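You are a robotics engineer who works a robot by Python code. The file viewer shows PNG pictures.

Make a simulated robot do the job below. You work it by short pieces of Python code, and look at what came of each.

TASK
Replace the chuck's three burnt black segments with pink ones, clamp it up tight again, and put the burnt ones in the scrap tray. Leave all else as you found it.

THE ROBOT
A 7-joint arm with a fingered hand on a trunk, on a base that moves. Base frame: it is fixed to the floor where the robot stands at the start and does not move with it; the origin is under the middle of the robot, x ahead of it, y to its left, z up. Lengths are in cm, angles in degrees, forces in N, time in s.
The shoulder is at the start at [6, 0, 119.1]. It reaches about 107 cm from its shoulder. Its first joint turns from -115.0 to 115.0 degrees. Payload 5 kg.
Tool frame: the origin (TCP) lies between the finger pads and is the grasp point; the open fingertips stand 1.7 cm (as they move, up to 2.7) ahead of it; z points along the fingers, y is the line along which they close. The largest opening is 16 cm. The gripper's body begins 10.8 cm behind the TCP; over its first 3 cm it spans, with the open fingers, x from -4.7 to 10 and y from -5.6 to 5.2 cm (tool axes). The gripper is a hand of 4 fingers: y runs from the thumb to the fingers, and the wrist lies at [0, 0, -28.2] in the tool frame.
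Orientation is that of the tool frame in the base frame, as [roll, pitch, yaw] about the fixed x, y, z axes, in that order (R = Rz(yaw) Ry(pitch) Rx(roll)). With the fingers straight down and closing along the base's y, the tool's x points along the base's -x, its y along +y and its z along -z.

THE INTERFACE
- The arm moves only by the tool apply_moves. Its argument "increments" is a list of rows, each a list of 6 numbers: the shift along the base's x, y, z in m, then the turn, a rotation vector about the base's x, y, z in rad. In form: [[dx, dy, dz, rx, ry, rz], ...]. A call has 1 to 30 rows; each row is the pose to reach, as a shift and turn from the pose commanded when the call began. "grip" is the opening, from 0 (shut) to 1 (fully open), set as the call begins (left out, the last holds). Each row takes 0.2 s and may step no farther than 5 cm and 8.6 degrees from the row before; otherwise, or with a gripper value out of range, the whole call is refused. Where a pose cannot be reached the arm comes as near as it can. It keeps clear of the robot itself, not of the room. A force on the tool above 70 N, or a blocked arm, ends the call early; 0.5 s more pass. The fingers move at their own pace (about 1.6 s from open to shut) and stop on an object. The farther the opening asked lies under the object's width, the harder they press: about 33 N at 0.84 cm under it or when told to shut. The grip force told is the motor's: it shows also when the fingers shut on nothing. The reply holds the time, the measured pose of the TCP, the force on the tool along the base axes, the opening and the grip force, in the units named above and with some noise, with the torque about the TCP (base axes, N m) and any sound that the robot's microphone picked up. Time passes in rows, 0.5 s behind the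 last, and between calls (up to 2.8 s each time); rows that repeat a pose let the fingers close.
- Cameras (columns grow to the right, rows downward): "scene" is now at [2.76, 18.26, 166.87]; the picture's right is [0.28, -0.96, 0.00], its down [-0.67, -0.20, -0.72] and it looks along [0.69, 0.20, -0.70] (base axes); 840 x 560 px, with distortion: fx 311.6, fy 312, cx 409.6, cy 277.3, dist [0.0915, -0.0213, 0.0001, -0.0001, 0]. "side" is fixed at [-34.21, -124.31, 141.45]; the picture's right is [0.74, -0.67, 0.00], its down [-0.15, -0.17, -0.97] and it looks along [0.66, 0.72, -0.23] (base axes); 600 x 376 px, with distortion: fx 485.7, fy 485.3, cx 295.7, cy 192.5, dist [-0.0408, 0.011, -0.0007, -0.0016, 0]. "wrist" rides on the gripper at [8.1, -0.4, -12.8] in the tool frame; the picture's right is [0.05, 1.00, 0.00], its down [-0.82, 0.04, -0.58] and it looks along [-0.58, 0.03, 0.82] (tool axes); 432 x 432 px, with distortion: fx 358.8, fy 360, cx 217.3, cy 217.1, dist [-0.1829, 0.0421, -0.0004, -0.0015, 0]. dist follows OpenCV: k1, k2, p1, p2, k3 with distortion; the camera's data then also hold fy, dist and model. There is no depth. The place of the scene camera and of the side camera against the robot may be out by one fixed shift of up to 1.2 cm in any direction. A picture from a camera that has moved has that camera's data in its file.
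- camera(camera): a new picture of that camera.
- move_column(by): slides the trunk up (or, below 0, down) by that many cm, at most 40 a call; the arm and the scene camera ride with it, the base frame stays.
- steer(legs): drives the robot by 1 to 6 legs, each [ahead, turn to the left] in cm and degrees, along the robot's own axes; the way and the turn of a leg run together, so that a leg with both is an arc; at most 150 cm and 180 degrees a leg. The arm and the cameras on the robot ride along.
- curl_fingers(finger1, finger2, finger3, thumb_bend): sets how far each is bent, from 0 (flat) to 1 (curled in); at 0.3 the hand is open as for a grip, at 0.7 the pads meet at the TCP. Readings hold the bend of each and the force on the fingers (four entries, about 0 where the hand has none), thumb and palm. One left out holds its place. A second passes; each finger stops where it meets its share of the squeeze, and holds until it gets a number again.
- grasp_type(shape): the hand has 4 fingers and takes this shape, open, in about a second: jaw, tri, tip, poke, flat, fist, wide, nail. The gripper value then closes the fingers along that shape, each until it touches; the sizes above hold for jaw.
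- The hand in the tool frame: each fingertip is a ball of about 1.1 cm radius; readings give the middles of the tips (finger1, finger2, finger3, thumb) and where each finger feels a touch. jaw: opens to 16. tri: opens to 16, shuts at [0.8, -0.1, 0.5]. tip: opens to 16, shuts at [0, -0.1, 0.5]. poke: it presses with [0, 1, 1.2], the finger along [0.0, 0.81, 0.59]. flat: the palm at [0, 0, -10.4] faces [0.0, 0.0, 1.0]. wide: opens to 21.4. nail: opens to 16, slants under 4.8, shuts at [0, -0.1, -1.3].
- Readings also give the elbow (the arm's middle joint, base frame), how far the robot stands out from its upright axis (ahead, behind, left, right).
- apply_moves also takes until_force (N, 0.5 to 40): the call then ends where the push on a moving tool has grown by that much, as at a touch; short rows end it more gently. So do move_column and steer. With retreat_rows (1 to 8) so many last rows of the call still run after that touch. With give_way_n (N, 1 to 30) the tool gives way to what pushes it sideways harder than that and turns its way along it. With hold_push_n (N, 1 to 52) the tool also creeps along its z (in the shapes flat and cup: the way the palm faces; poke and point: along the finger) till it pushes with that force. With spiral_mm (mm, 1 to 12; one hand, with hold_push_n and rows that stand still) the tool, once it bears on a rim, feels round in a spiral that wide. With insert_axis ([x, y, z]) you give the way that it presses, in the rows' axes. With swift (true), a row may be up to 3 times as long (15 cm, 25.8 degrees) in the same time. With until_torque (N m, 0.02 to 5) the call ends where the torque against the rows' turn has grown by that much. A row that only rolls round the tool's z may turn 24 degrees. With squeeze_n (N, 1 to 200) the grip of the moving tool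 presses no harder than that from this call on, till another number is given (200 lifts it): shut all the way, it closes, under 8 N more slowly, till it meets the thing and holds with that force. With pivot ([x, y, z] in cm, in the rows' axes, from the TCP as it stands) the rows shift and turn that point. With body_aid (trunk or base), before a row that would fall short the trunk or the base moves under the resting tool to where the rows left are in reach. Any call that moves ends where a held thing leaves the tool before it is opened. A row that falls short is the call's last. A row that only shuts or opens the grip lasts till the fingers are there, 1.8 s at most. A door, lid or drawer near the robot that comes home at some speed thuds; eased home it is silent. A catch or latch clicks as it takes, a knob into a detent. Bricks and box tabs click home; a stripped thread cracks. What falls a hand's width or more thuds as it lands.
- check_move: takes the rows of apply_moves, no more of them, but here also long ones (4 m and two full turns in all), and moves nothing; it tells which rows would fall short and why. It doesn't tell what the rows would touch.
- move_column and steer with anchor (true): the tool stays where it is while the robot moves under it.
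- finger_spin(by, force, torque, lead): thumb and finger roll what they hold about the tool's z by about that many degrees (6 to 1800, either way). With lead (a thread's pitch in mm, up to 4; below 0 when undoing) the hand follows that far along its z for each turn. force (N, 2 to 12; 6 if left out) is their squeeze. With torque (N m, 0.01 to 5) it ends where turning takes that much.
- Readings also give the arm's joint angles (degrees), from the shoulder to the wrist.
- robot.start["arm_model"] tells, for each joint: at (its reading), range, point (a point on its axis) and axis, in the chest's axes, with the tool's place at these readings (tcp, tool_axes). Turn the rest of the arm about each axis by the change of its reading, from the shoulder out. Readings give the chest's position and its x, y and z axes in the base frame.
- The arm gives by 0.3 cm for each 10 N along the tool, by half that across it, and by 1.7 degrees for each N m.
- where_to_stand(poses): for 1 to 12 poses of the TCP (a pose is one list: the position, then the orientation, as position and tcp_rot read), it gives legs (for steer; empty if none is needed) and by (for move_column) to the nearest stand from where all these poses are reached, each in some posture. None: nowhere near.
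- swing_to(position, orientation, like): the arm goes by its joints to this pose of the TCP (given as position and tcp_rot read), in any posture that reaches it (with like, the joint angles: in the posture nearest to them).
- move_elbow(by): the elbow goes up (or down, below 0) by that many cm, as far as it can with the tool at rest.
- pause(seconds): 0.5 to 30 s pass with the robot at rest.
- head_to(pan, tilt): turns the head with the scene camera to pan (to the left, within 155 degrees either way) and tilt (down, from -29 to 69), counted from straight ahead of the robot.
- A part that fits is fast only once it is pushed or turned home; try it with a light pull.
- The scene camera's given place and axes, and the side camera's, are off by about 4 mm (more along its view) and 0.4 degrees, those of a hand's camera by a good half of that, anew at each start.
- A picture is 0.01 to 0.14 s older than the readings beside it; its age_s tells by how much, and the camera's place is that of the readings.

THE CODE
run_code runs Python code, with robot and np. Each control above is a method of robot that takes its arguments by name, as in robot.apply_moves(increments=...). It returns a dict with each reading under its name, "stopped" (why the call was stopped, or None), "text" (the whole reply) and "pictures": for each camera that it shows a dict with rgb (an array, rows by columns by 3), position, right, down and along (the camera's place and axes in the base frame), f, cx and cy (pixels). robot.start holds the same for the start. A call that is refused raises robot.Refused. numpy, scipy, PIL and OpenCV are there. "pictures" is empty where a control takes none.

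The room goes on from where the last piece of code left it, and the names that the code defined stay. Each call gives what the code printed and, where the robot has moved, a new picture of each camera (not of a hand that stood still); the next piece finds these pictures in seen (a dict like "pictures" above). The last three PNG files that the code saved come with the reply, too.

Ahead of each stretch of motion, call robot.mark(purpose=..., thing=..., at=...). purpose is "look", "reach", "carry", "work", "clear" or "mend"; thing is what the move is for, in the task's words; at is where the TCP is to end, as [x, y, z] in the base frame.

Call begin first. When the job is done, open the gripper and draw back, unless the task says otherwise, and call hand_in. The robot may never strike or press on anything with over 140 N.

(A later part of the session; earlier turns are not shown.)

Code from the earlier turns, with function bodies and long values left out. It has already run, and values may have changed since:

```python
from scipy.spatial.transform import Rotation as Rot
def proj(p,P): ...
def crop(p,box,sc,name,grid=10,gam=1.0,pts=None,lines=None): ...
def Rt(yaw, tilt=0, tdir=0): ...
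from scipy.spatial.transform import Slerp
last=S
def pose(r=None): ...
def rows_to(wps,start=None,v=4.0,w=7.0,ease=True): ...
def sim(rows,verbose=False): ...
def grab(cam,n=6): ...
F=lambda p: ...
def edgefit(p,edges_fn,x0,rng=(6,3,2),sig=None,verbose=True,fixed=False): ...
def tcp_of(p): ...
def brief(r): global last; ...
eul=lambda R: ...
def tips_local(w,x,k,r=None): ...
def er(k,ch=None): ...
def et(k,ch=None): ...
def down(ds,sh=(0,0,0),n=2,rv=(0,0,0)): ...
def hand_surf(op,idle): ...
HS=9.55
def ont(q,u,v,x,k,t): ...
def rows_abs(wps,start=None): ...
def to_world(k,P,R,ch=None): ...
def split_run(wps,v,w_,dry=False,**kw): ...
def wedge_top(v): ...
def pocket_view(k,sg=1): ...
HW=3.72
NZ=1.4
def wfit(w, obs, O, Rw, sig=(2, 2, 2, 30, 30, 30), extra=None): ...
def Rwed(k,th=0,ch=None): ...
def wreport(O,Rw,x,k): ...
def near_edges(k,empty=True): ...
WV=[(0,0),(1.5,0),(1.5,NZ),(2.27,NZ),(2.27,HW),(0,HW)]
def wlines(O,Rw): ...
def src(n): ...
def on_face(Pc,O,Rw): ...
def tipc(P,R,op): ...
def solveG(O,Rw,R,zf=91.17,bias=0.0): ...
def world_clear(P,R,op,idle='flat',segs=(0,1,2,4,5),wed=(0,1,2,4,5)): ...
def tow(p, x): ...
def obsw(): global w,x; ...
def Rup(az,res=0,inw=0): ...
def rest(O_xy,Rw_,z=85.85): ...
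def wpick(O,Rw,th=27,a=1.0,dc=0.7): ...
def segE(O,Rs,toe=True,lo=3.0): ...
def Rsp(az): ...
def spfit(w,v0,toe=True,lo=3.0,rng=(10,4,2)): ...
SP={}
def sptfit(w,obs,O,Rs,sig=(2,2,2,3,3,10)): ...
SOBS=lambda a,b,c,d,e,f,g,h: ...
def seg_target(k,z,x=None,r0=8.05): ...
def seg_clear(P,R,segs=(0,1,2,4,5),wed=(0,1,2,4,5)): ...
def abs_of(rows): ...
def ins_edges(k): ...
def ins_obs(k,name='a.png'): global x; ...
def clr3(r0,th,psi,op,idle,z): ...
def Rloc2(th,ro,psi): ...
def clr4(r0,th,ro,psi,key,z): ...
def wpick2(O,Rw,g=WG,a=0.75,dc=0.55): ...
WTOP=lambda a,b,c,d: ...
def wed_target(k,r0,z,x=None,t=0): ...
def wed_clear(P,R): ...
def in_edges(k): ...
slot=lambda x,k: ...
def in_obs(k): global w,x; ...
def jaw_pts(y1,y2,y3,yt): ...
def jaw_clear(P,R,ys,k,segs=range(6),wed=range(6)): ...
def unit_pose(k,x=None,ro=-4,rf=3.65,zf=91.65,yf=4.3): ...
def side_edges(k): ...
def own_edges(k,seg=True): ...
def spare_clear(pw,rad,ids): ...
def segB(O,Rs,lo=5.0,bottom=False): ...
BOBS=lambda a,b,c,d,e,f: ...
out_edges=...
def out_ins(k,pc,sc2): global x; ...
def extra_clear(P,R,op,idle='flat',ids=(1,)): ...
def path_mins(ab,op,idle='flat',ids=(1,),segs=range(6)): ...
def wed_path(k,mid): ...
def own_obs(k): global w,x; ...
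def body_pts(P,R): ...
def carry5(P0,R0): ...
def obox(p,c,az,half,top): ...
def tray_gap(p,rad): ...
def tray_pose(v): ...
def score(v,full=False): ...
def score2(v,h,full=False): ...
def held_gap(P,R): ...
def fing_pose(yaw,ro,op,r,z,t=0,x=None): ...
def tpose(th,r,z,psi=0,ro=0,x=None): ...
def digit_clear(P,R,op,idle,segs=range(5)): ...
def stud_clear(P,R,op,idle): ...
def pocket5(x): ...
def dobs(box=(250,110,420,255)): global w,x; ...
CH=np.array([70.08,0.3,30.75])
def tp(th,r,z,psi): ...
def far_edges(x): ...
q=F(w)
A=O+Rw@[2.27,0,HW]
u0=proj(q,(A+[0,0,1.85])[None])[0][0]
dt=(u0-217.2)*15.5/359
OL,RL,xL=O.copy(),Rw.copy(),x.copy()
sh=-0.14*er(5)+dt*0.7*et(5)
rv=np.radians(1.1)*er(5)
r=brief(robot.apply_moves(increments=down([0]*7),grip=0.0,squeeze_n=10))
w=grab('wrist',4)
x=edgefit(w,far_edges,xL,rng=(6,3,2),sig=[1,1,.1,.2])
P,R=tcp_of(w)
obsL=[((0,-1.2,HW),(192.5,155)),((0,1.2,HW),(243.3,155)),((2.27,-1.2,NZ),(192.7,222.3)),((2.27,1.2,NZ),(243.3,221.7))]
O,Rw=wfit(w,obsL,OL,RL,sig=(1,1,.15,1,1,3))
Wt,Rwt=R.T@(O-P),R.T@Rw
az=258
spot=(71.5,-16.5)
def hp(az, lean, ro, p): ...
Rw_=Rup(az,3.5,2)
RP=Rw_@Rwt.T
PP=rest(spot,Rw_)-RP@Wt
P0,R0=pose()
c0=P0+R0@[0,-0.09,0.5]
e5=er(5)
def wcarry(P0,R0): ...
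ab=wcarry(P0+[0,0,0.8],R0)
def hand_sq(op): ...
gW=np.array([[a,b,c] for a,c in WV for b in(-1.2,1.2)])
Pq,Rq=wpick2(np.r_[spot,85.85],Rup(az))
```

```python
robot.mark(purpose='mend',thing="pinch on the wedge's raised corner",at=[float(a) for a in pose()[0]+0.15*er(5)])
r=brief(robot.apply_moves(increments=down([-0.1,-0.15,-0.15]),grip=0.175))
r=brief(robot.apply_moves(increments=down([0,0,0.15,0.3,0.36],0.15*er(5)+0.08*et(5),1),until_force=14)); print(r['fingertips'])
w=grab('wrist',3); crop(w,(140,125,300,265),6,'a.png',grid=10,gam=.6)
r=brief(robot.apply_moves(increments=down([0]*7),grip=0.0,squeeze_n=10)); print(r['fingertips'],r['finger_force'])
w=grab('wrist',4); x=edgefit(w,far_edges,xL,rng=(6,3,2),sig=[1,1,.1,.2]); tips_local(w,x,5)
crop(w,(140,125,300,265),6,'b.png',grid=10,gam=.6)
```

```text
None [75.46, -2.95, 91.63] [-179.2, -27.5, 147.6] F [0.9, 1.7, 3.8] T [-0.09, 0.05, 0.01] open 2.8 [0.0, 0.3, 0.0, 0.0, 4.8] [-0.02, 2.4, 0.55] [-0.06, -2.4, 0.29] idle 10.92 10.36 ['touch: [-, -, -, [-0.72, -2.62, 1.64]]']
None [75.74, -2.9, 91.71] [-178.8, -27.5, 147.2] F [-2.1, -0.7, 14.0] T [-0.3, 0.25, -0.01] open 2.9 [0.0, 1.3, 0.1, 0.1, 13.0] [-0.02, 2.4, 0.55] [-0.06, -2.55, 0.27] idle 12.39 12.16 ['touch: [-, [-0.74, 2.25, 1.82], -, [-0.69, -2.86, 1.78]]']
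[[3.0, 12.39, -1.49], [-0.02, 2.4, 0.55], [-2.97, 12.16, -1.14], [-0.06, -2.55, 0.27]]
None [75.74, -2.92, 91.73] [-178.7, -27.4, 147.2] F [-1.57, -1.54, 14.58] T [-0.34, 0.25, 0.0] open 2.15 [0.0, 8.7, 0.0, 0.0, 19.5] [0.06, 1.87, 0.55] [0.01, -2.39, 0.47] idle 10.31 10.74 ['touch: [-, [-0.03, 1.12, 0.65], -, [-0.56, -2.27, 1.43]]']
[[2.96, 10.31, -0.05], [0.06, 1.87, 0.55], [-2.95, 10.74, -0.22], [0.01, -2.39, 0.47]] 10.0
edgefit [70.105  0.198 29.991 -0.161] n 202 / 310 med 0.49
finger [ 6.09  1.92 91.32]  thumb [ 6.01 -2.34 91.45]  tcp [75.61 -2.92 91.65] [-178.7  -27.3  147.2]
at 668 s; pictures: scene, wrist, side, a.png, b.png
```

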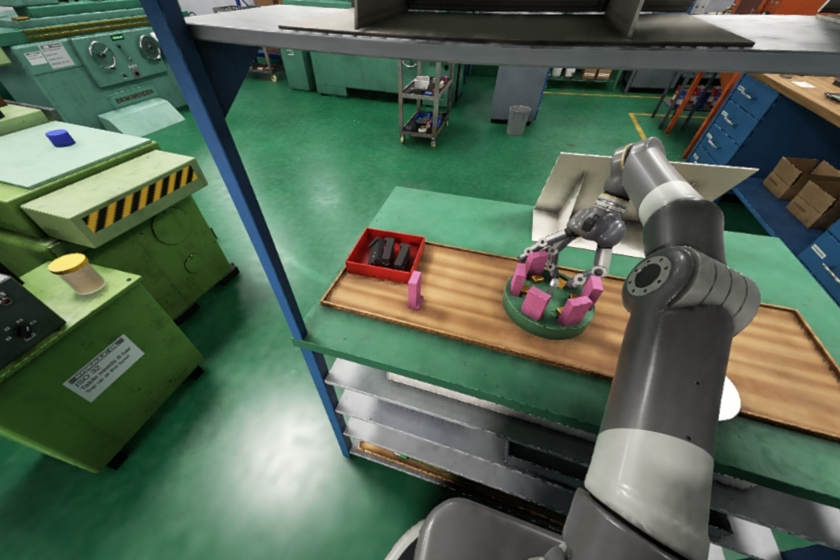

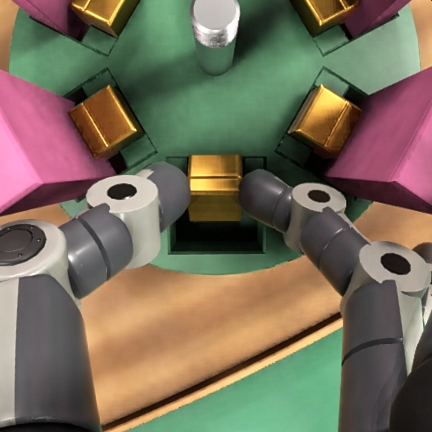

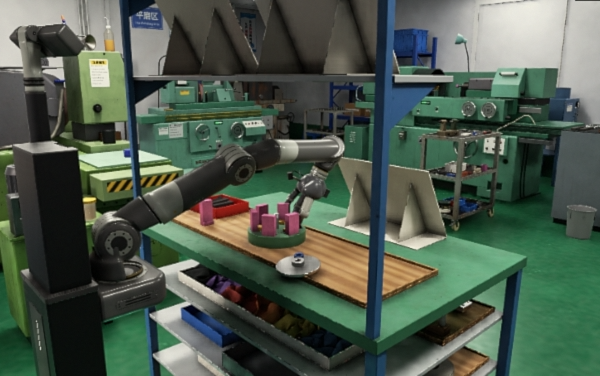

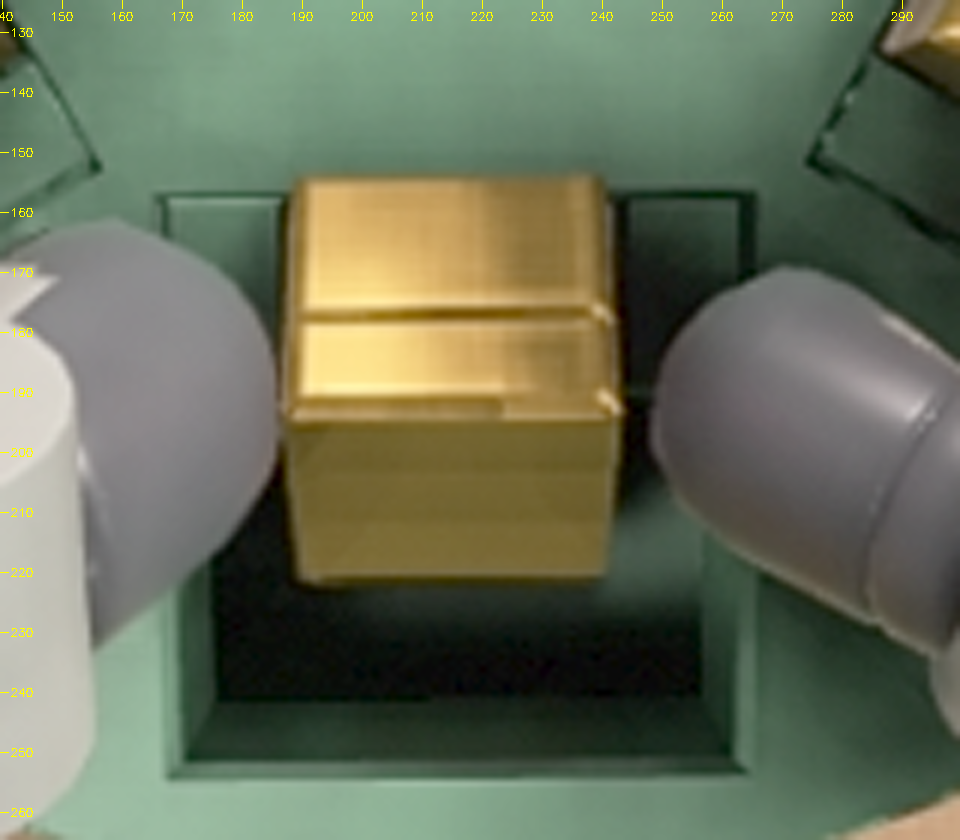

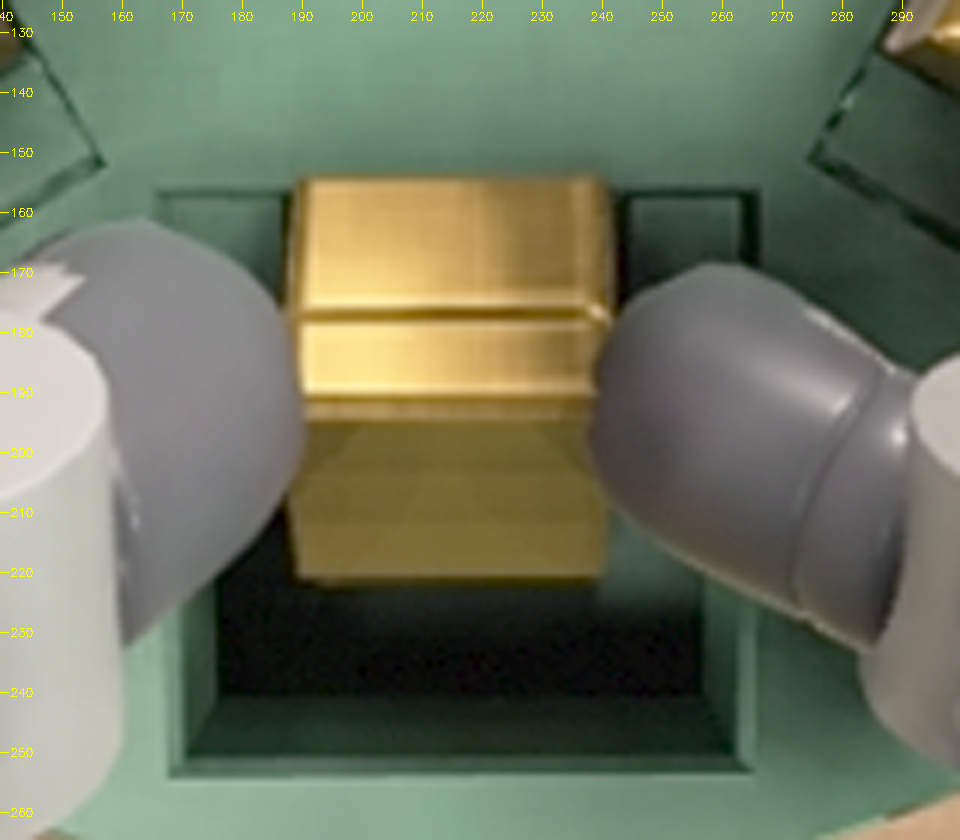

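```python
P,R=tcp_of(w)
obsL=[((0,-1.2,HW),(189,154)),((0,1.2,HW),(240,154)),((2.27,-1.2,NZ),(189,221.5)),((2.27,1.2,NZ),(240,221))]
O,Rw=wfit(w,obsL,OL,RL,sig=(1,1,.1,1,1,3)); Wt,Rwt=R.T@(O-P),R.T@Rw; print([on_face(P+R@np.array(last['fingertips'][i]),O,Rw) for i in (1,3)])
spot=(72.0,-16.5); Rw_=Rup(az,3.5,2); RP=Rw_@Rwt.T; PP=rest(spot,Rw_)-RP@Wt
robot.mark(purpose='carry',thing='brass wedge of the far pocket, to stand it on the board',at=[float(a) for a in PP])
P0,R0=pose(); c0=P0+R0@[0,-0.09,0.5]
r=brief(robot.apply_moves(increments=down([-0.2,-0.4,-0.6,-0.85,-1.0],0.03*er(5),2)))
def touches(r):
    import ast
    s=[l for l in r['text'].split('\n') if l.startswith('touch')]
    return ast.literal_eval(s[0][7:].replace('-,','None,').replace(' -]',' None]')) if s else [None]*4
tc=touches(r); ang=[]
for i in (1,3):
    if tc[i] is not None:
        d_=np.array(tc[i])-r['fingertips'][i]; ang.append(np.degrees(np.arctan2(np.hypot(d_[0],d_[2]),abs(d_[1]))))
print(ang)
if len(ang)==2 and max(ang)<24 and r['opening']>1.7:
    P0,R0=pose(); ab=wcarry(P0,R0)
    r=brief(robot.apply_moves(increments=rows_abs(ab))); print(r['fingertips'],r['joint angles'])
    if r['opening']>1.5:
        r=brief(robot.apply_moves(increments=down([0.2,0.4,0.55,0.7,0.85,1.0,1.15]),until_force=2.5))
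w=grab('wrist',3); crop(w,(120,90,320,270),5,'b.png',grid=10,gam=.6)
```

```text
res [-0.6 -0.4  0.4 -0.5  0.7  0.3 -0.5  0.6]
[array([1.93, 1.91, 3.52]), array([ 1.9 , -2.35,  3.66])]
None [75.91, -3.0, 92.21] [-179.4, -27.4, 147.6] F [-0.2, -0.4, -1.2] T [-0.01, 0.01, 0.01] open 1.92 [0.0, 4.0, 0.0, 0.0, 4.4] [0.02, 1.89, 0.64] [0.01, -2.39, 0.47] idle 9.82 10.6 ['touch: [-, [0.04, 1.15, 0.68], -, [0.02, -1.26, 0.5]]']
[np.float64(3.45842228281375), np.float64(1.6029901557693427)]
None [79.23, -6.57, 94.78] [-179.3, -23.8, 135.1] F [0.2, 0.2, -1.5] T [-0.02, 0.0, -0.04] open 1.83 [0.1, 9.1, 0.0, 0.0, 8.9] [0.02, 1.89, 0.64] [-0.02, -2.34, 0.42] idle 9.49 10.52 ['touch: [-, [-0.01, 1.07, 0.54], -, [0.02, -1.37, 0.48]]']
[[3.04, 9.49, 0.43], [0.02, 1.89, 0.64], [-2.96, 10.52, -0.04], [-0.02, -2.34, 0.42]] [13.7, 68.1, 24.0, 13.8, -82.4, 164.9, -123.6]
None [79.34, -6.5, 93.71] [-179.3, -23.8, 135.1] F [-0.2, 0.0, -1.9] T [0.02, 0.01, -0.03] open 1.83 [0.1, 9.0, 0.0, 0.1, 9.1] [0.02, 1.89, 0.64] [-0.02, -2.34, 0.42] idle 9.49 10.59 ['touch: [-, [0.01, 1.15, 0.53], -, [0.01, -1.29, 0.52]]']
at 673 s; pictures: scene, wrist, side, b.png
```

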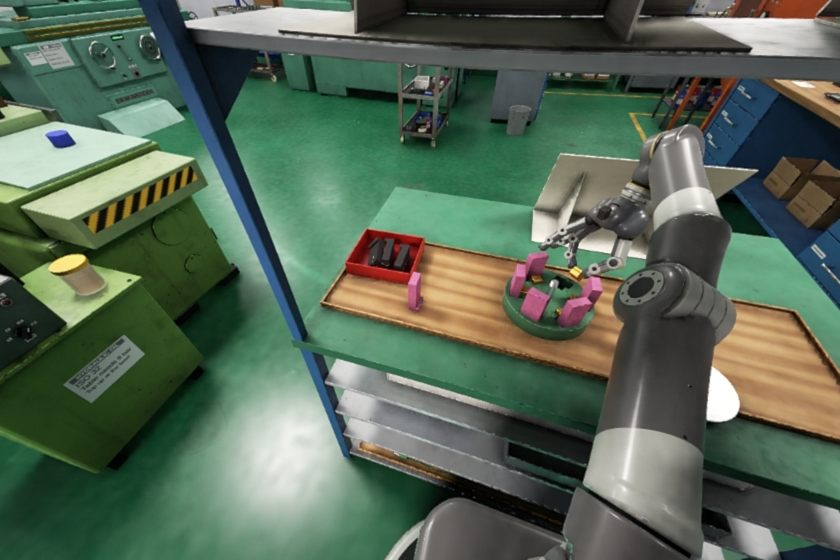

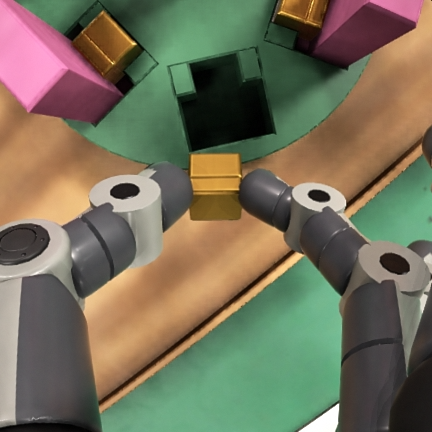

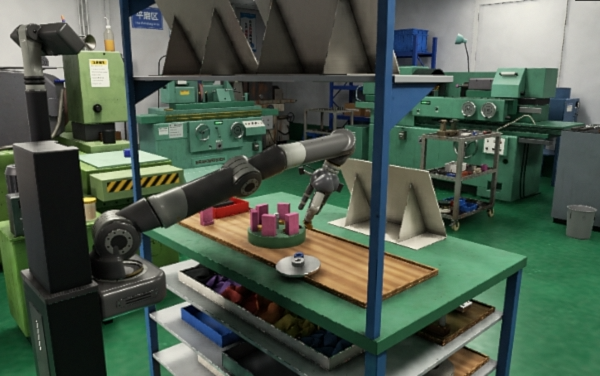

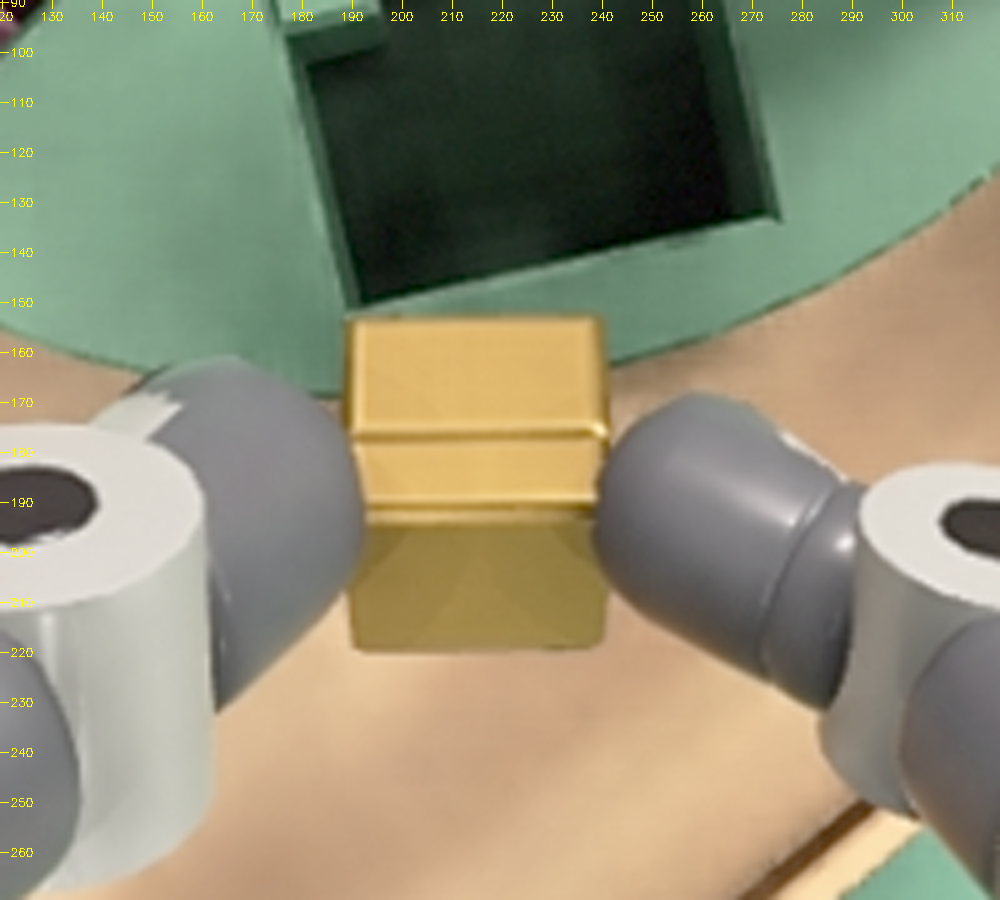

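```python
P0,R0=pose()
wps=[hp(300,21,0,(78.6,-9.0,94.0)),hp(280,28,0,(76.8,-12.5,93.6)),hp(266,46,2,(74,-16,92.4)),(PP+[0.3,0.1,1.6],RP),(PP+[0,0,0.7],RP)]
rows=rows_to(wps,v=2.0,w=7.0); sim(rows,True); ab=abs_of(rows)
o=[]
for p,R_ in ab:
    c=world_clear(p,R_,2.0,'sq',segs=range(5),wed=range(5)); f=p+(Wt+gW@Rwt.T)@R_.T
    d=np.c_[np.hypot(*(f[:,:2]-CH[:2]).T)-10.15,f[:,2]-89.88]; o.append((float(c['seg']),float(c['disc']),float(c['board']),round(float(d.max(1).min()),2)))
print(o); ck=robot.check_move(increments=rows)['text']; print(ck)
if np.min(o)>0.6 and ck.startswith('every row'):
    r=brief(robot.apply_moves(increments=rows)); print(r['fingertips'],r['joint angles'])
    if r['opening']>1.5 and np.linalg.norm(pose()[0]-ab[-1][0])<0.6:
        r=brief(robot.apply_moves(increments=down([0.2,0.4,0.55,0.7,0.85,1.0,1.15]),until_force=2.5))
    w=grab('wrist',3); crop(w,(120,90,320,270),5,'b.png',grid=10,gam=.6)
```

```text
[  19.   64.   35.   26.  -72.  145. -101.] 0.0 19.7
[ 23.  62.  38.  32. -68. 137. -90.] 0.0 18.6
[ 26.  59.  41.  39. -63. 129. -79.] 0.0 17.3
[ 30.  57.  42.  43. -58. 123. -69.] 0.0 16.6
[ 34.  56.  44.  47. -54. 120. -63.] 0.0 16.2
[ 37.  55.  45.  50. -50. 116. -56.] 0.0 15.7
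[ 41.  54.  46.  54. -45. 112. -50.] 0.0 15.2
[ 46.  55.  48.  57. -40. 109. -48.] 0.0 15.6
[ 50.  55.  49.  60. -35. 105. -46.] 0.0 16.2
[ 55.  56.  51.  63. -30. 102. -45.] 0.0 17.1
[ 59.  57.  52.  66. -25. 100. -45.] 0.0 18.5
[ 63.  59.  54.  69. -21.  98. -46.] 0.0 20.2
[ 67.  62.  55.  71. -17.  96. -47.] 0.0 22.2
[ 69.  63.  56.  73. -14.  95. -48.] 0.0 23.6
[ 70.  64.  55.  73. -14.  94. -48.] 0.0 23.9
n 15 end q [ 70.  64.  55.  73. -14.  94. -48.] max err 0.0 min shelf gap 15.2
[(3.4, 18.63, 5.08, 2.16), (3.16, 18.02, 5.28, 2.45), (2.98, 17.3, 5.57, 2.68), (2.94, 16.52, 5.75, 2.84), (3.05, 15.32, 5.54, 2.78), (3.19, 14.21, 5.3, 2.71), (3.55, 13.19, 5.02, 2.68), (4.04, 11.62, 4.58, 2.86), (4.72, 10.08, 4.1, 3.43), (5.54, 8.6, 3.58, 4.08), (6.28, 7.11, 3.05, 4.69), (6.88, 5.59, 2.55, 5.2), (7.49, 4.09, 2.03, 5.78), (7.87, 2.95, 1.44, 6.18), (7.94, 2.31, 0.83, 6.24)]
every row is in reach
fingertips at the last pose, as now bent (base frame): [[80.8, -19.3, 93.1], [73.3, -18.5, 90.1], [81.3, -22.5, 87.9], [69.1, -17.8, 90.1]]
None [71.25, -18.58, 90.42] [177.0, -63.8, 78.8] F [0.2, 0.2, -1.7] T [-0.01, 0.01, 0.01] open 1.83 [0.0, 9.1, 0.1, 0.0, 9.0] [0.02, 1.89, 0.64] [-0.02, -2.34, 0.42] idle 9.49 10.59 ['touch: [-, [0.03, 1.11, 0.57], -, [-0.06, -1.28, 0.5]]']
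[[3.04, 9.49, 0.43], [0.02, 1.89, 0.64], [-2.98, 10.59, 0.01], [-0.02, -2.34, 0.42]] [69.3, 63.2, 54.3, 73.5, -13.4, 94.1, -48.6]
stopped in row 6: the force on the tool changed by as much as was asked; the commanded pose now lies on the row's line, as far along as the tool got [71.33, -18.82, 89.85] [177.0, -63.7, 78.7] F [0.1, 0.2, -1.0] T [-0.01, 0.04, 0.01] open 1.84 [0.1, 9.2, 0.0, 0.0, 9.2] [0.02, 1.89, 0.64] [-0.02, -2.34, 0.42] idle 9.49 10.59 ['touch: [-, [-0.02, 1.12, 0.65], -, [-0.09, -1.34, 0.52]]']
at 678 s; pictures: scene, wrist, side, b.png
```

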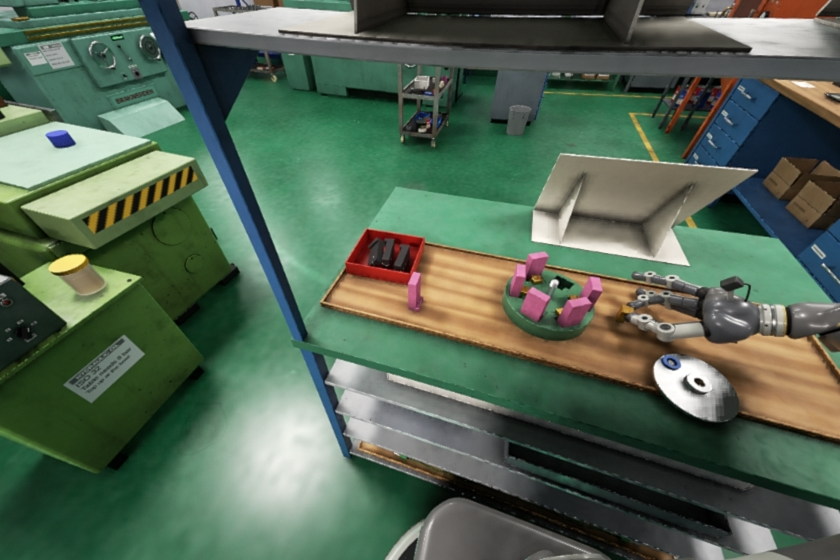

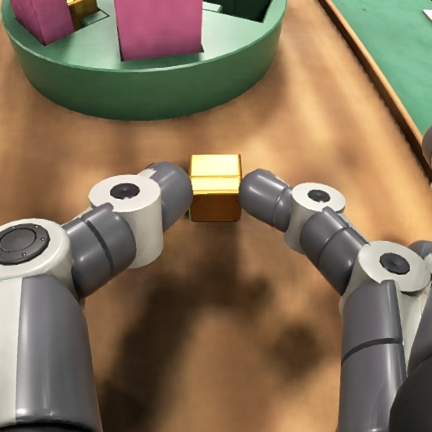

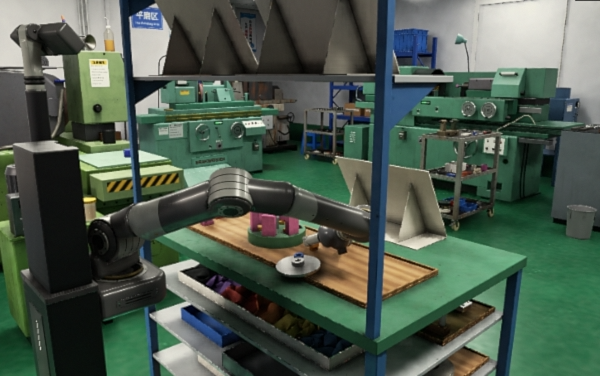

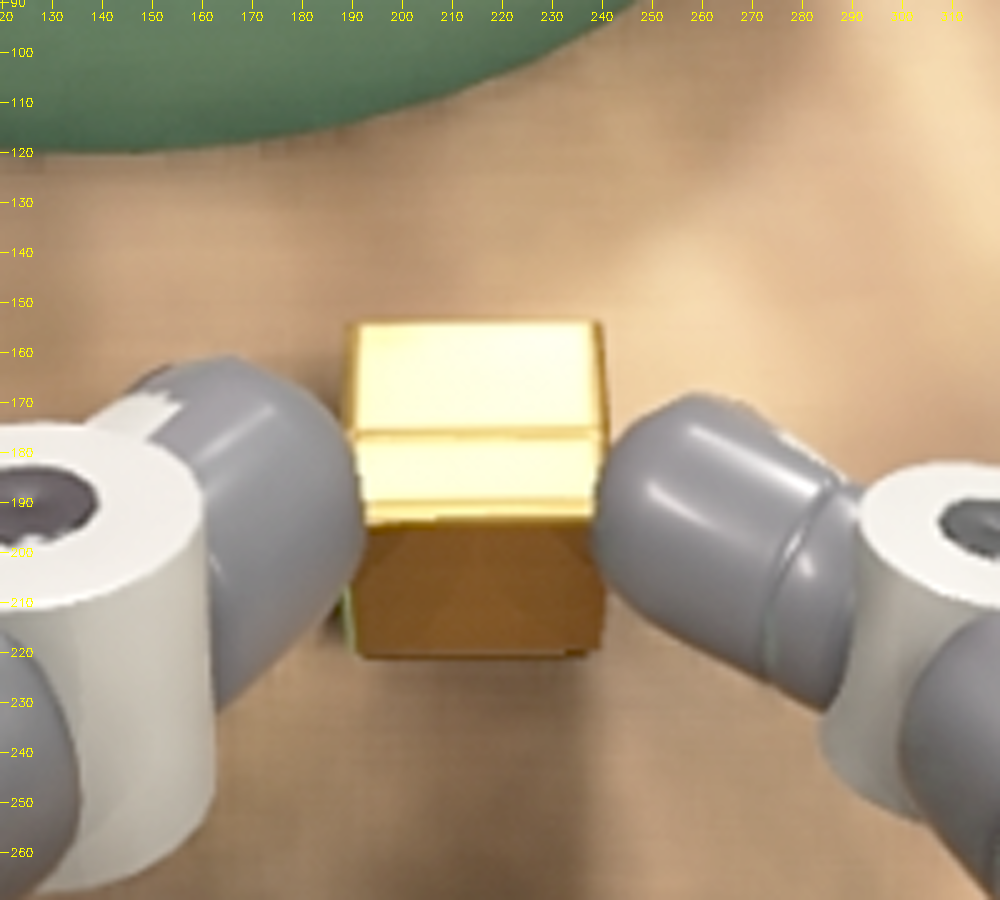

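```python
P0,R0=pose()
robot.mark(purpose='clear',thing='brass wedge standing on the board',at=[float(P0[0]),float(P0[1]),93.2])
r=brief(robot.apply_moves(increments=down([0.1,0.1,0.1,0.1,-0.2,-1.0,-2.2,-3.3]),grip=0.25))
wK=grab('wrist',4); crop(wK,(130,90,310,250),5,'b.png',grid=10,gam=.7)
RS=Rt(90.5); PSP=np.array([SP[1][0],SP[1][1],94.45]); print(SP)
P0,R0=pose(); sl=Slerp([0,1],Rot.from_matrix([R0,RS]))
wps=[(np.array([71,-18,98.0]),sl(.25).as_matrix()),(np.array([69.5,-11,101.5]),sl(.6).as_matrix()),(np.array([66,8,101.5]),sl(.95).as_matrix()),(np.array([62,28,100.5]),RS),(PSP+[0,0,4.6],RS)]
rows=rows_to(wps,v=3.4,w=6.5); sim(rows); ab=abs_of(rows); mins=path_mins(ab,5.9,segs=range(5)); print(mins)
ck=robot.check_move(increments=rows)['text']; print(ck)
if min(mins.values())>1 and ck.startswith('every row'):
    robot.mark(purpose='reach',thing='third pink spare segment',at=[float(a) for a in PSP])
    r=brief(robot.apply_moves(increments=rows+[rows[-1]],grip=0.37)); print(r['joint angles'])
    w=grab('wrist',5); q=F(w)
    v=edgefit(w,lambda v:segB(v[:3],Rsp(v[3])),np.r_[SP[1][:2],85.85,-89.5],rng=(12,4,2),sig=[2,2,.3,10])
    crop(w,(100,0,340,280),3.5,'a.png',grid=20,gam=.8,lines=[proj(q,np.array(e)) for e in segB(v[:3],Rsp(v[3]))])
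```

```text
None [71.24, -18.67, 93.13] [177.0, -63.6, 78.9] F [0.5, 0.1, 0.6] T [-0.01, 0.01, 0.0] open 3.88 [0.0, 0.0, 0.0, 0.0, 0.0] [-0.01, 3.11, 0.71] [0.02, -3.21, 0.43] idle 12.26 11.78 []
{3: array([ 62.353,  17.971,  86.023, -91.916]), 2: array([ 61.612,  24.88 ,  85.761, -88.745]), 1: array([ 61.254,  32.518,  85.654, -87.901])}
n 22 end q [  1.  31.  52.  82. -53.  94.  23.] max err 0.0 min shelf gap 3.4
{'seg': 2.8, 'wed': 8.71, 'stud': 4.55, 'body': 7.25, 'board': 5.24, 'disc': 5.39, 'tray': 6.67, 'spare': 2.42, 'palm': 13.74}
every row is in reach
fingertips at the last pose, as now bent (base frame): [[73.4, 35.6, 100.2], [64.4, 32.6, 98.3], [73.1, 29.6, 99.9], [58.0, 32.5, 98.6]]
None [61.22, 32.65, 99.16] [-180.0, -0.1, 90.5] F [-0.2, 0.1, 0.6] T [0.0, -0.02, 0.01] open 5.77 [0.0, 0.0, 0.1, 0.1, 0.0] [-0.01, 4.01, 0.69] [0.0, -4.11, 0.47] idle 12.26 12.41 []
[0.4, 30.9, 50.9, 81.9, -52.2, 93.8, 22.5]
edgefit [ 61.297  32.04   85.883 -91.109] n 48 / 48 med 0.23
at 685 s; pictures: scene, wrist, side, b.png, a.png
```

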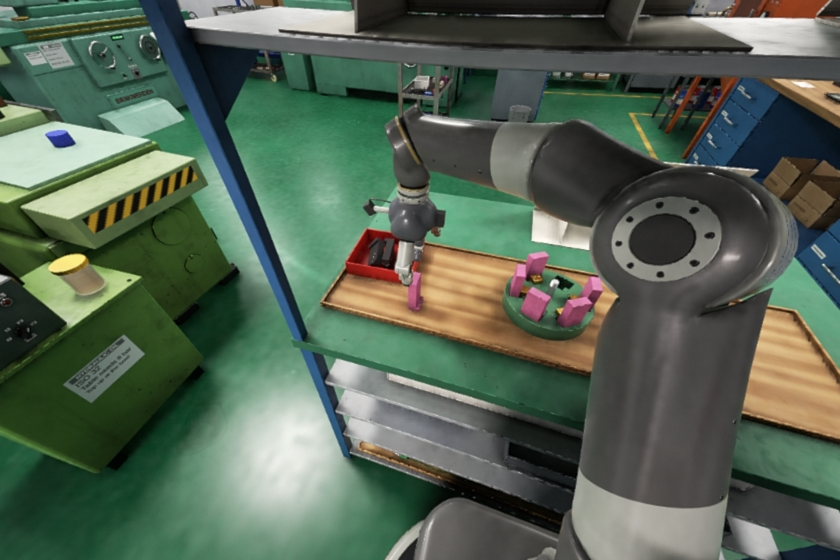

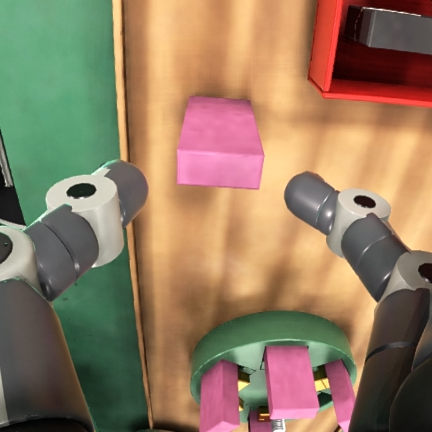

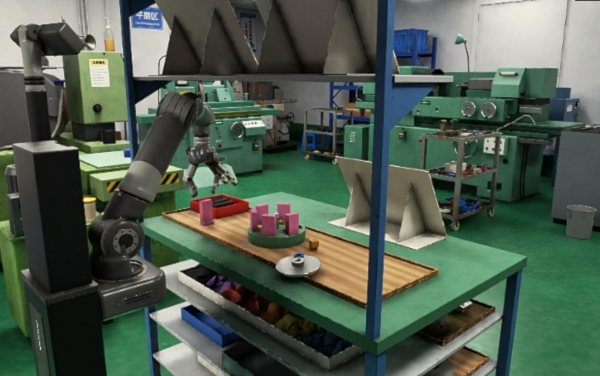

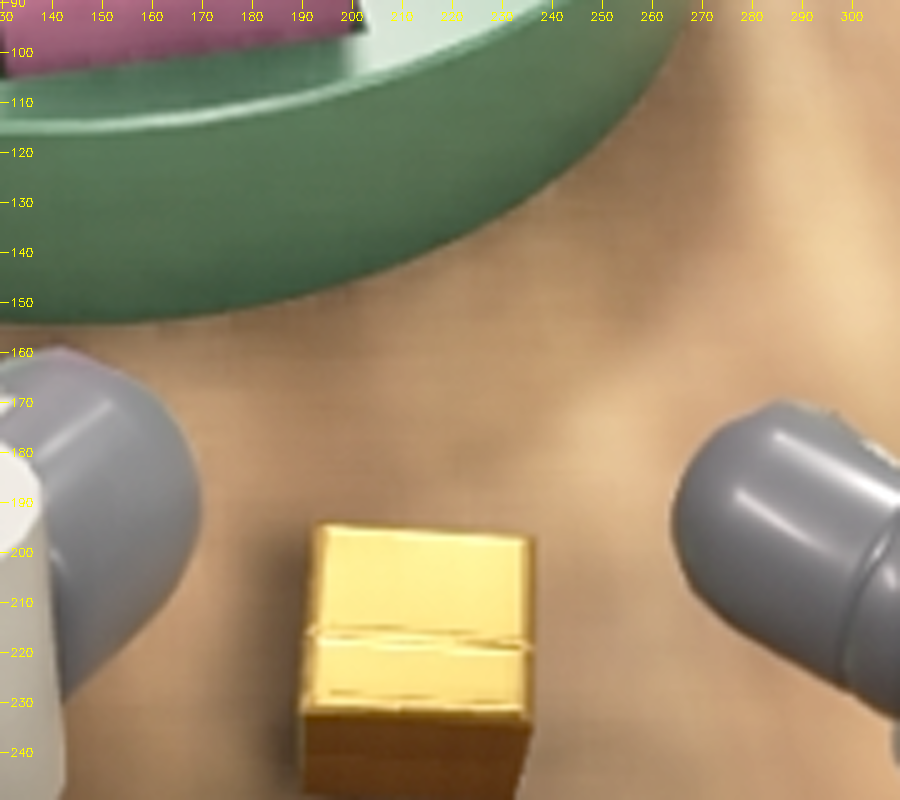

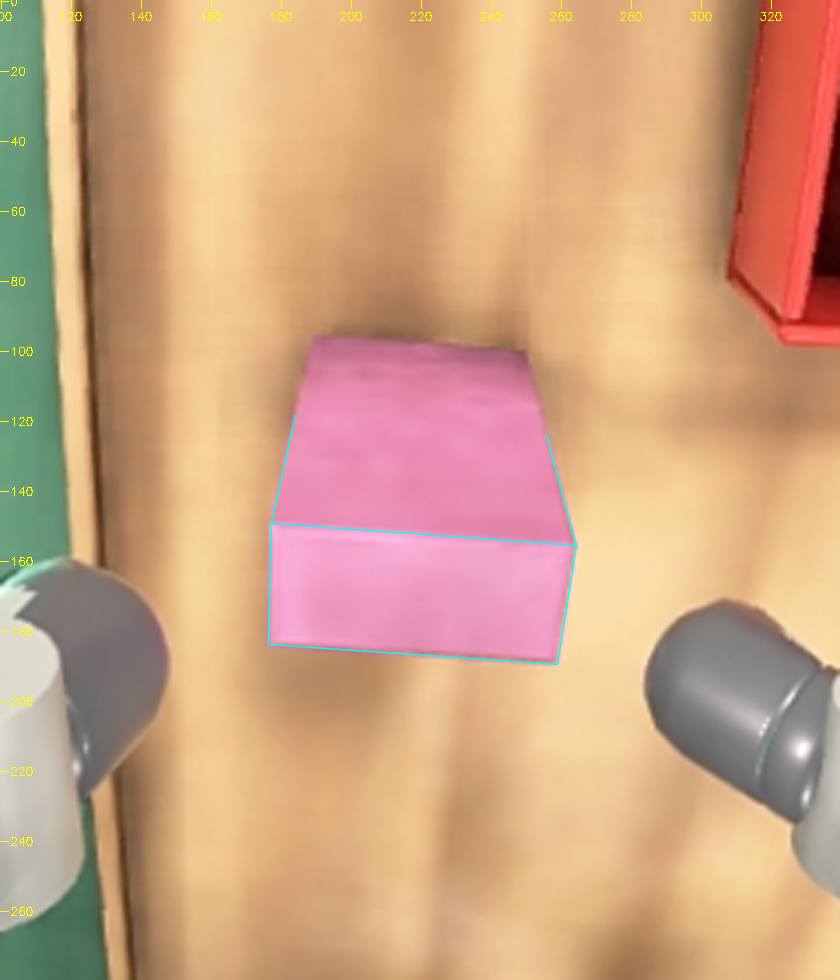

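```python
P,R=tcp_of(w); O,Rs=v[:3],Rsp(v[3])
tgt=O+Rs@[0.05,0,HS-1.6]-R@np.array([0,-0.03,0.5]); d=tgt-P; h=-d[2]; dyaw=(v[3]+180)-eul(R)[2]; print(d,dyaw)
r=brief(robot.apply_moves(increments=down([0.3,1.1,2.2,3.3,h-.5,h-.1,h],np.r_[d[:2],0],2,(0,0,np.radians(dyaw))),grip=0.34))
w=grab('wrist',3); P,R=tcp_of(w); v=edgefit(w,lambda v:segB(v[:3],Rsp(v[3]),1.0,True),v,rng=(6,3,2),sig=[2,2,.3,10])
c=R.T@(v[:3]+[0,0,HS]-P); print('top centre in tool',c.round(2)); d=R@np.array([c[0]-0.05,c[1]+0.03,0]); d[2]=0
if np.linalg.norm(d)<0.5:
    r=brief(robot.apply_moves(increments=down([0]*7,d,1),grip=0.0,squeeze_n=20)); print(r['fingertips'])
w=grab('wrist',4); P,R=tcp_of(w); v=edgefit(w,lambda v:segB(v[:3],Rsp(v[3]),1.0,True),v,rng=(6,3,2),sig=[2,2,.3,10])
St,Rst=R.T@(v[:3]-P),R.T@Rsp(v[3]); print(St.round(2),Rst.round(3))
crop(w,(130,80,310,260),5.5,'a.png',grid=10,gam=.8,lines=[proj(F(w),np.array(e)) for e in segB(v[:3],Rsp(v[3]),1.0,True)])
crop(w,(130,80,310,260),5.5,'b.png',grid=10,gam=.8)
```

```text
[ 0.247 -0.649 -4.682] -1.780225488800255
None [61.45, 31.83, 94.48] [179.9, -0.1, 88.8] F [0.4, 0.4, -0.6] T [0.0, 0.02, 0.01] open 5.44 [0.1, 0.1, 0.1, 0.0, 0.0] [-0.02, 3.68, 0.56] [-0.04, -4.0, 0.42] idle 12.28 12.33 []
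edgefit [ 61.233  32.114  85.993 -90.169] n 52 / 56 med 0.26
top centre in tool [ 0.02 -0.06 -1.16]
None [61.44, 31.82, 94.27] [179.8, -0.1, 88.8] F [0.13, -0.28, -0.02] T [0.0, -0.01, 0.01] open 3.99 [0.1, 18.2, 0.0, 0.1, 18.1] [0.08, 2.89, 0.6] [0.0, -3.26, 0.39] idle 10.83 10.17 ['touch: [-, [0.03, 2.04, 0.54], -, [0.06, -2.33, 0.35]]']
[[3.05, 10.83, -0.09], [0.08, 2.89, 0.6], [-3.04, 10.17, 0.19], [0.0, -3.26, 0.39]]
edgefit [ 61.535  31.908  85.684 -90.718] n 55 / 56 med 0.37
[-0.    0.03  8.58] [[-1.     0.009 -0.   ]
 [ 0.009  1.     0.001]
 [ 0.     0.001 -1.   ]]
at 689 s; pictures: scene, wrist, side, a.png, b.png
```

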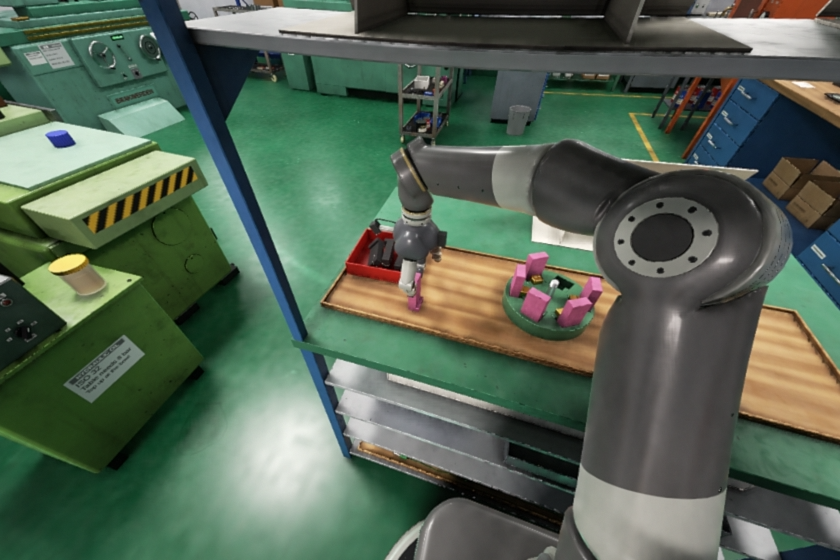

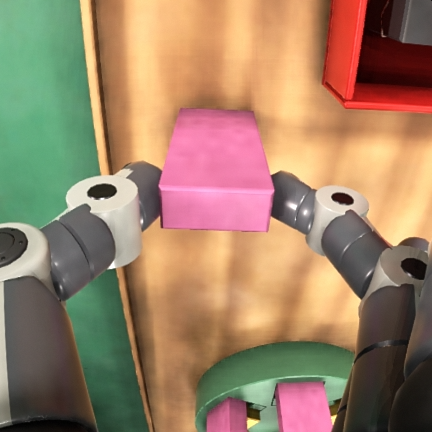

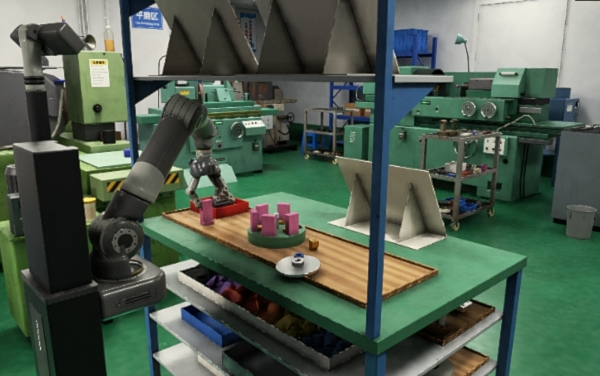

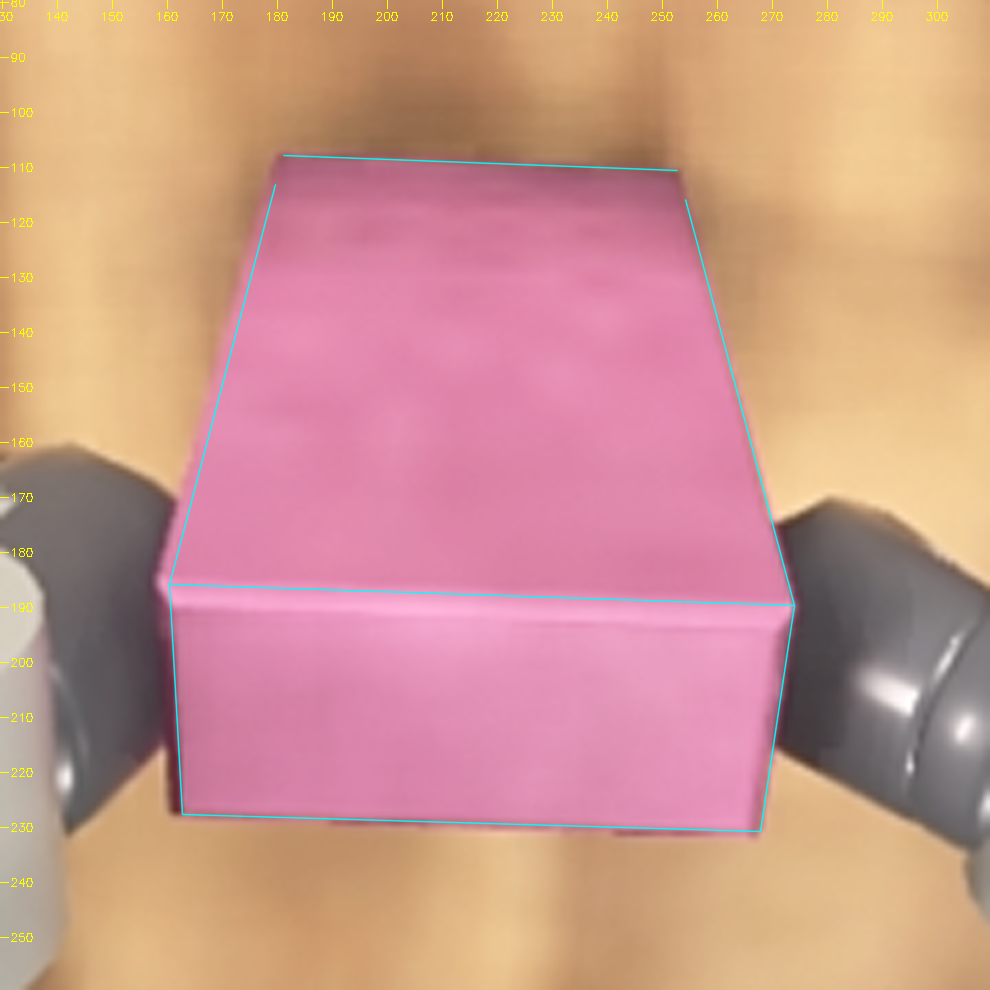

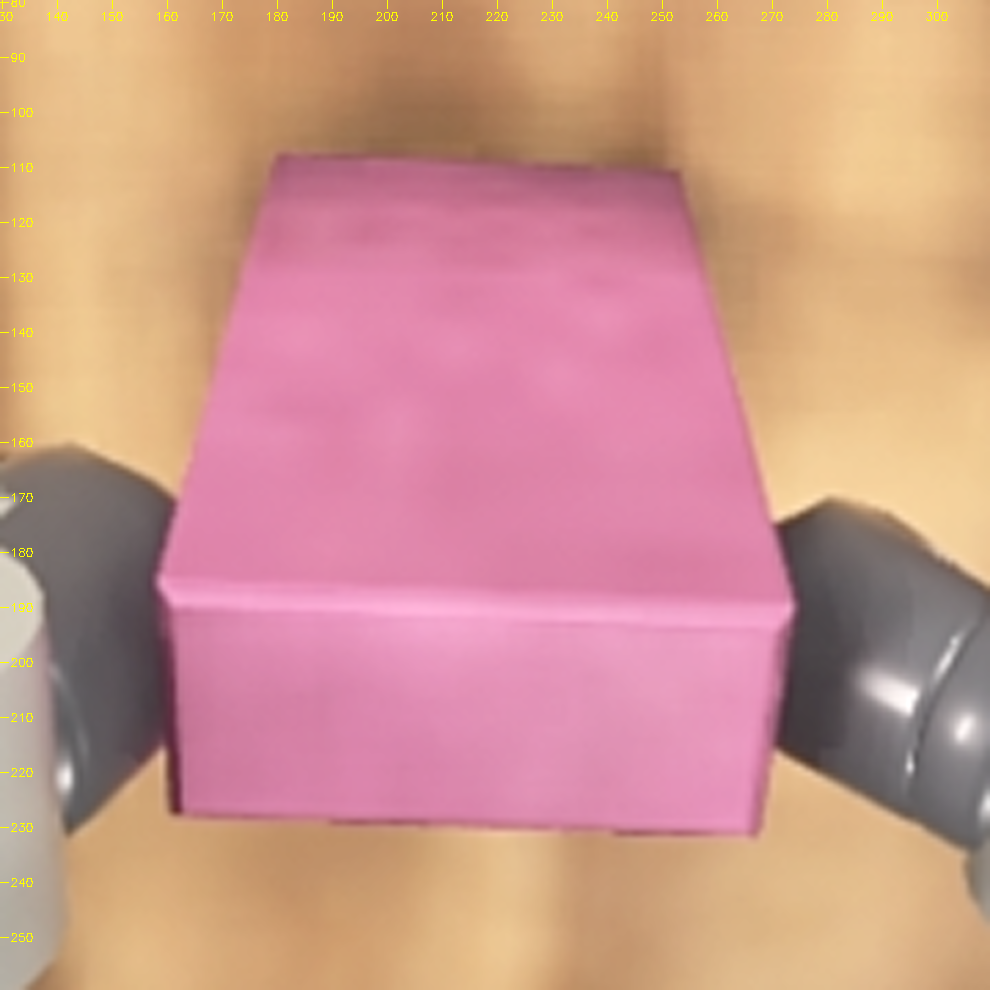

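```python
P,R=tcp_of(w)
O,Rs=sptfit(w,BOBS((158.3,185.5),(274.2,190),(160,227.7),(268,231.7),(179.5,107.5),(253.5,110.7)),np.r_[v[:2],85.75],Rsp(v[3]),sig=(2,2,.3,.5,.5,10))
St,Rst=R.T@(O-P),R.T@Rs; print(St.round(2),Rst.round(3))
CH=np.array([70.08,0.22,30.5])
PT,RT=seg_target(5,90.7); print(PT,eul(RT))
P0,R0=pose()
def ring(r_,a_,z_): return np.array([CH[0]+r_*np.cos(np.radians(a_)),CH[1]+r_*np.sin(np.radians(a_)),z_])
wps=[(P0+[0,0,1.5],R0),(np.array([65,26,98.5]),Rt(84)),(ring(17,65,99.6),Rt(62)),(ring(14,30,99.6),Rt(30)),(ring(13,0,99.6),Rt(0)),(ring(11.7,-24,99.6),Rt(-24)),(PT+1.3*er(5)+[0,0,0.3],RT),(PT,RT)]
rows=rows_to(wps,v=2.5,w=7.5); sim(rows); ab=abs_of(rows)
sc_=np.min([seg_clear(*a,segs=range(5),wed=range(5)) for a in ab],0); cs=[world_clear(*a,4.2,'sq',segs=range(5)) for a in ab]; mins={k:float(min(c[k] for c in cs)) for k in cs[0]}; print(sc_,mins)
ck=robot.check_move(increments=rows)['text']; print(ck)
if sc_.min()>0.6 and min(mins.values())>0.6 and ck.startswith('every row'):
    robot.mark(purpose='carry',thing='third pink segment into the far pocket',at=[float(PT[0]),float(PT[1]),95.9])
    r=brief(robot.apply_moves(increments=rows+[rows[-1]])); print(r['joint angles'])
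    w=grab('wrist',5); q=F(w); P,R=tcp_of(w)
    crop(w,(0,0,432,432),2,'a.png',grid=20,gam=.8,lines=[proj(q,np.array(e)) for e in out_edges(5)(np.r_[CH,-.05])+segB(P+R@St,R@Rst,0,True)]); crop(w,(150,60,290,160),7,'b.png',grid=10,gam=.7)
```

```text
res [-0.1 -0.2 -0.  -0.1  0.5  0.4 -0.4  0.3  0.8 -0.3 -0.8 -0.3]
[ 0.09 -0.01  8.33] [[-1.     0.002  0.005]
 [ 0.002  1.     0.   ]
 [-0.005  0.    -1.   ]]
[76.967 -3.687 99.033] [179.99420831780225, -0.26894796204815496, -29.631197147559305]
n 26 end q [ 20.  35.  27.  68. -45.  97.  96.] max err 0.0 min shelf gap 5.7
[2.171 3.156 0.85 ] {'seg': 1.23, 'wed': 6.62, 'stud': 7.21, 'body': 7.48, 'board': 7.56, 'disc': 15.78}
every row is in reach
fingertips at the last pose, as now bent (base frame): [[74.3, -14.5, 99.2], [75.6, -6.2, 98.5], [69.4, -11.0, 98.9], [78.6, -0.9, 98.7]]
None [77.08, -3.59, 99.02] [-180.0, -0.5, -29.6] F [0.1, -0.2, -1.3] T [0.03, 0.02, -0.02] open 3.96 [0.1, 17.6, 0.0, 0.1, 17.4] [0.08, 2.89, 0.6] [0.0, -3.26, 0.39] idle 10.83 10.17 ['touch: [-, [-0.01, 2.17, 0.6], -, [-0.04, -2.23, 0.34]]']
[19.5, 34.6, 27.4, 67.7, -44.9, 96.7, 96.3]
at 695 s; pictures: scene, wrist, side, a.png, b.png
```

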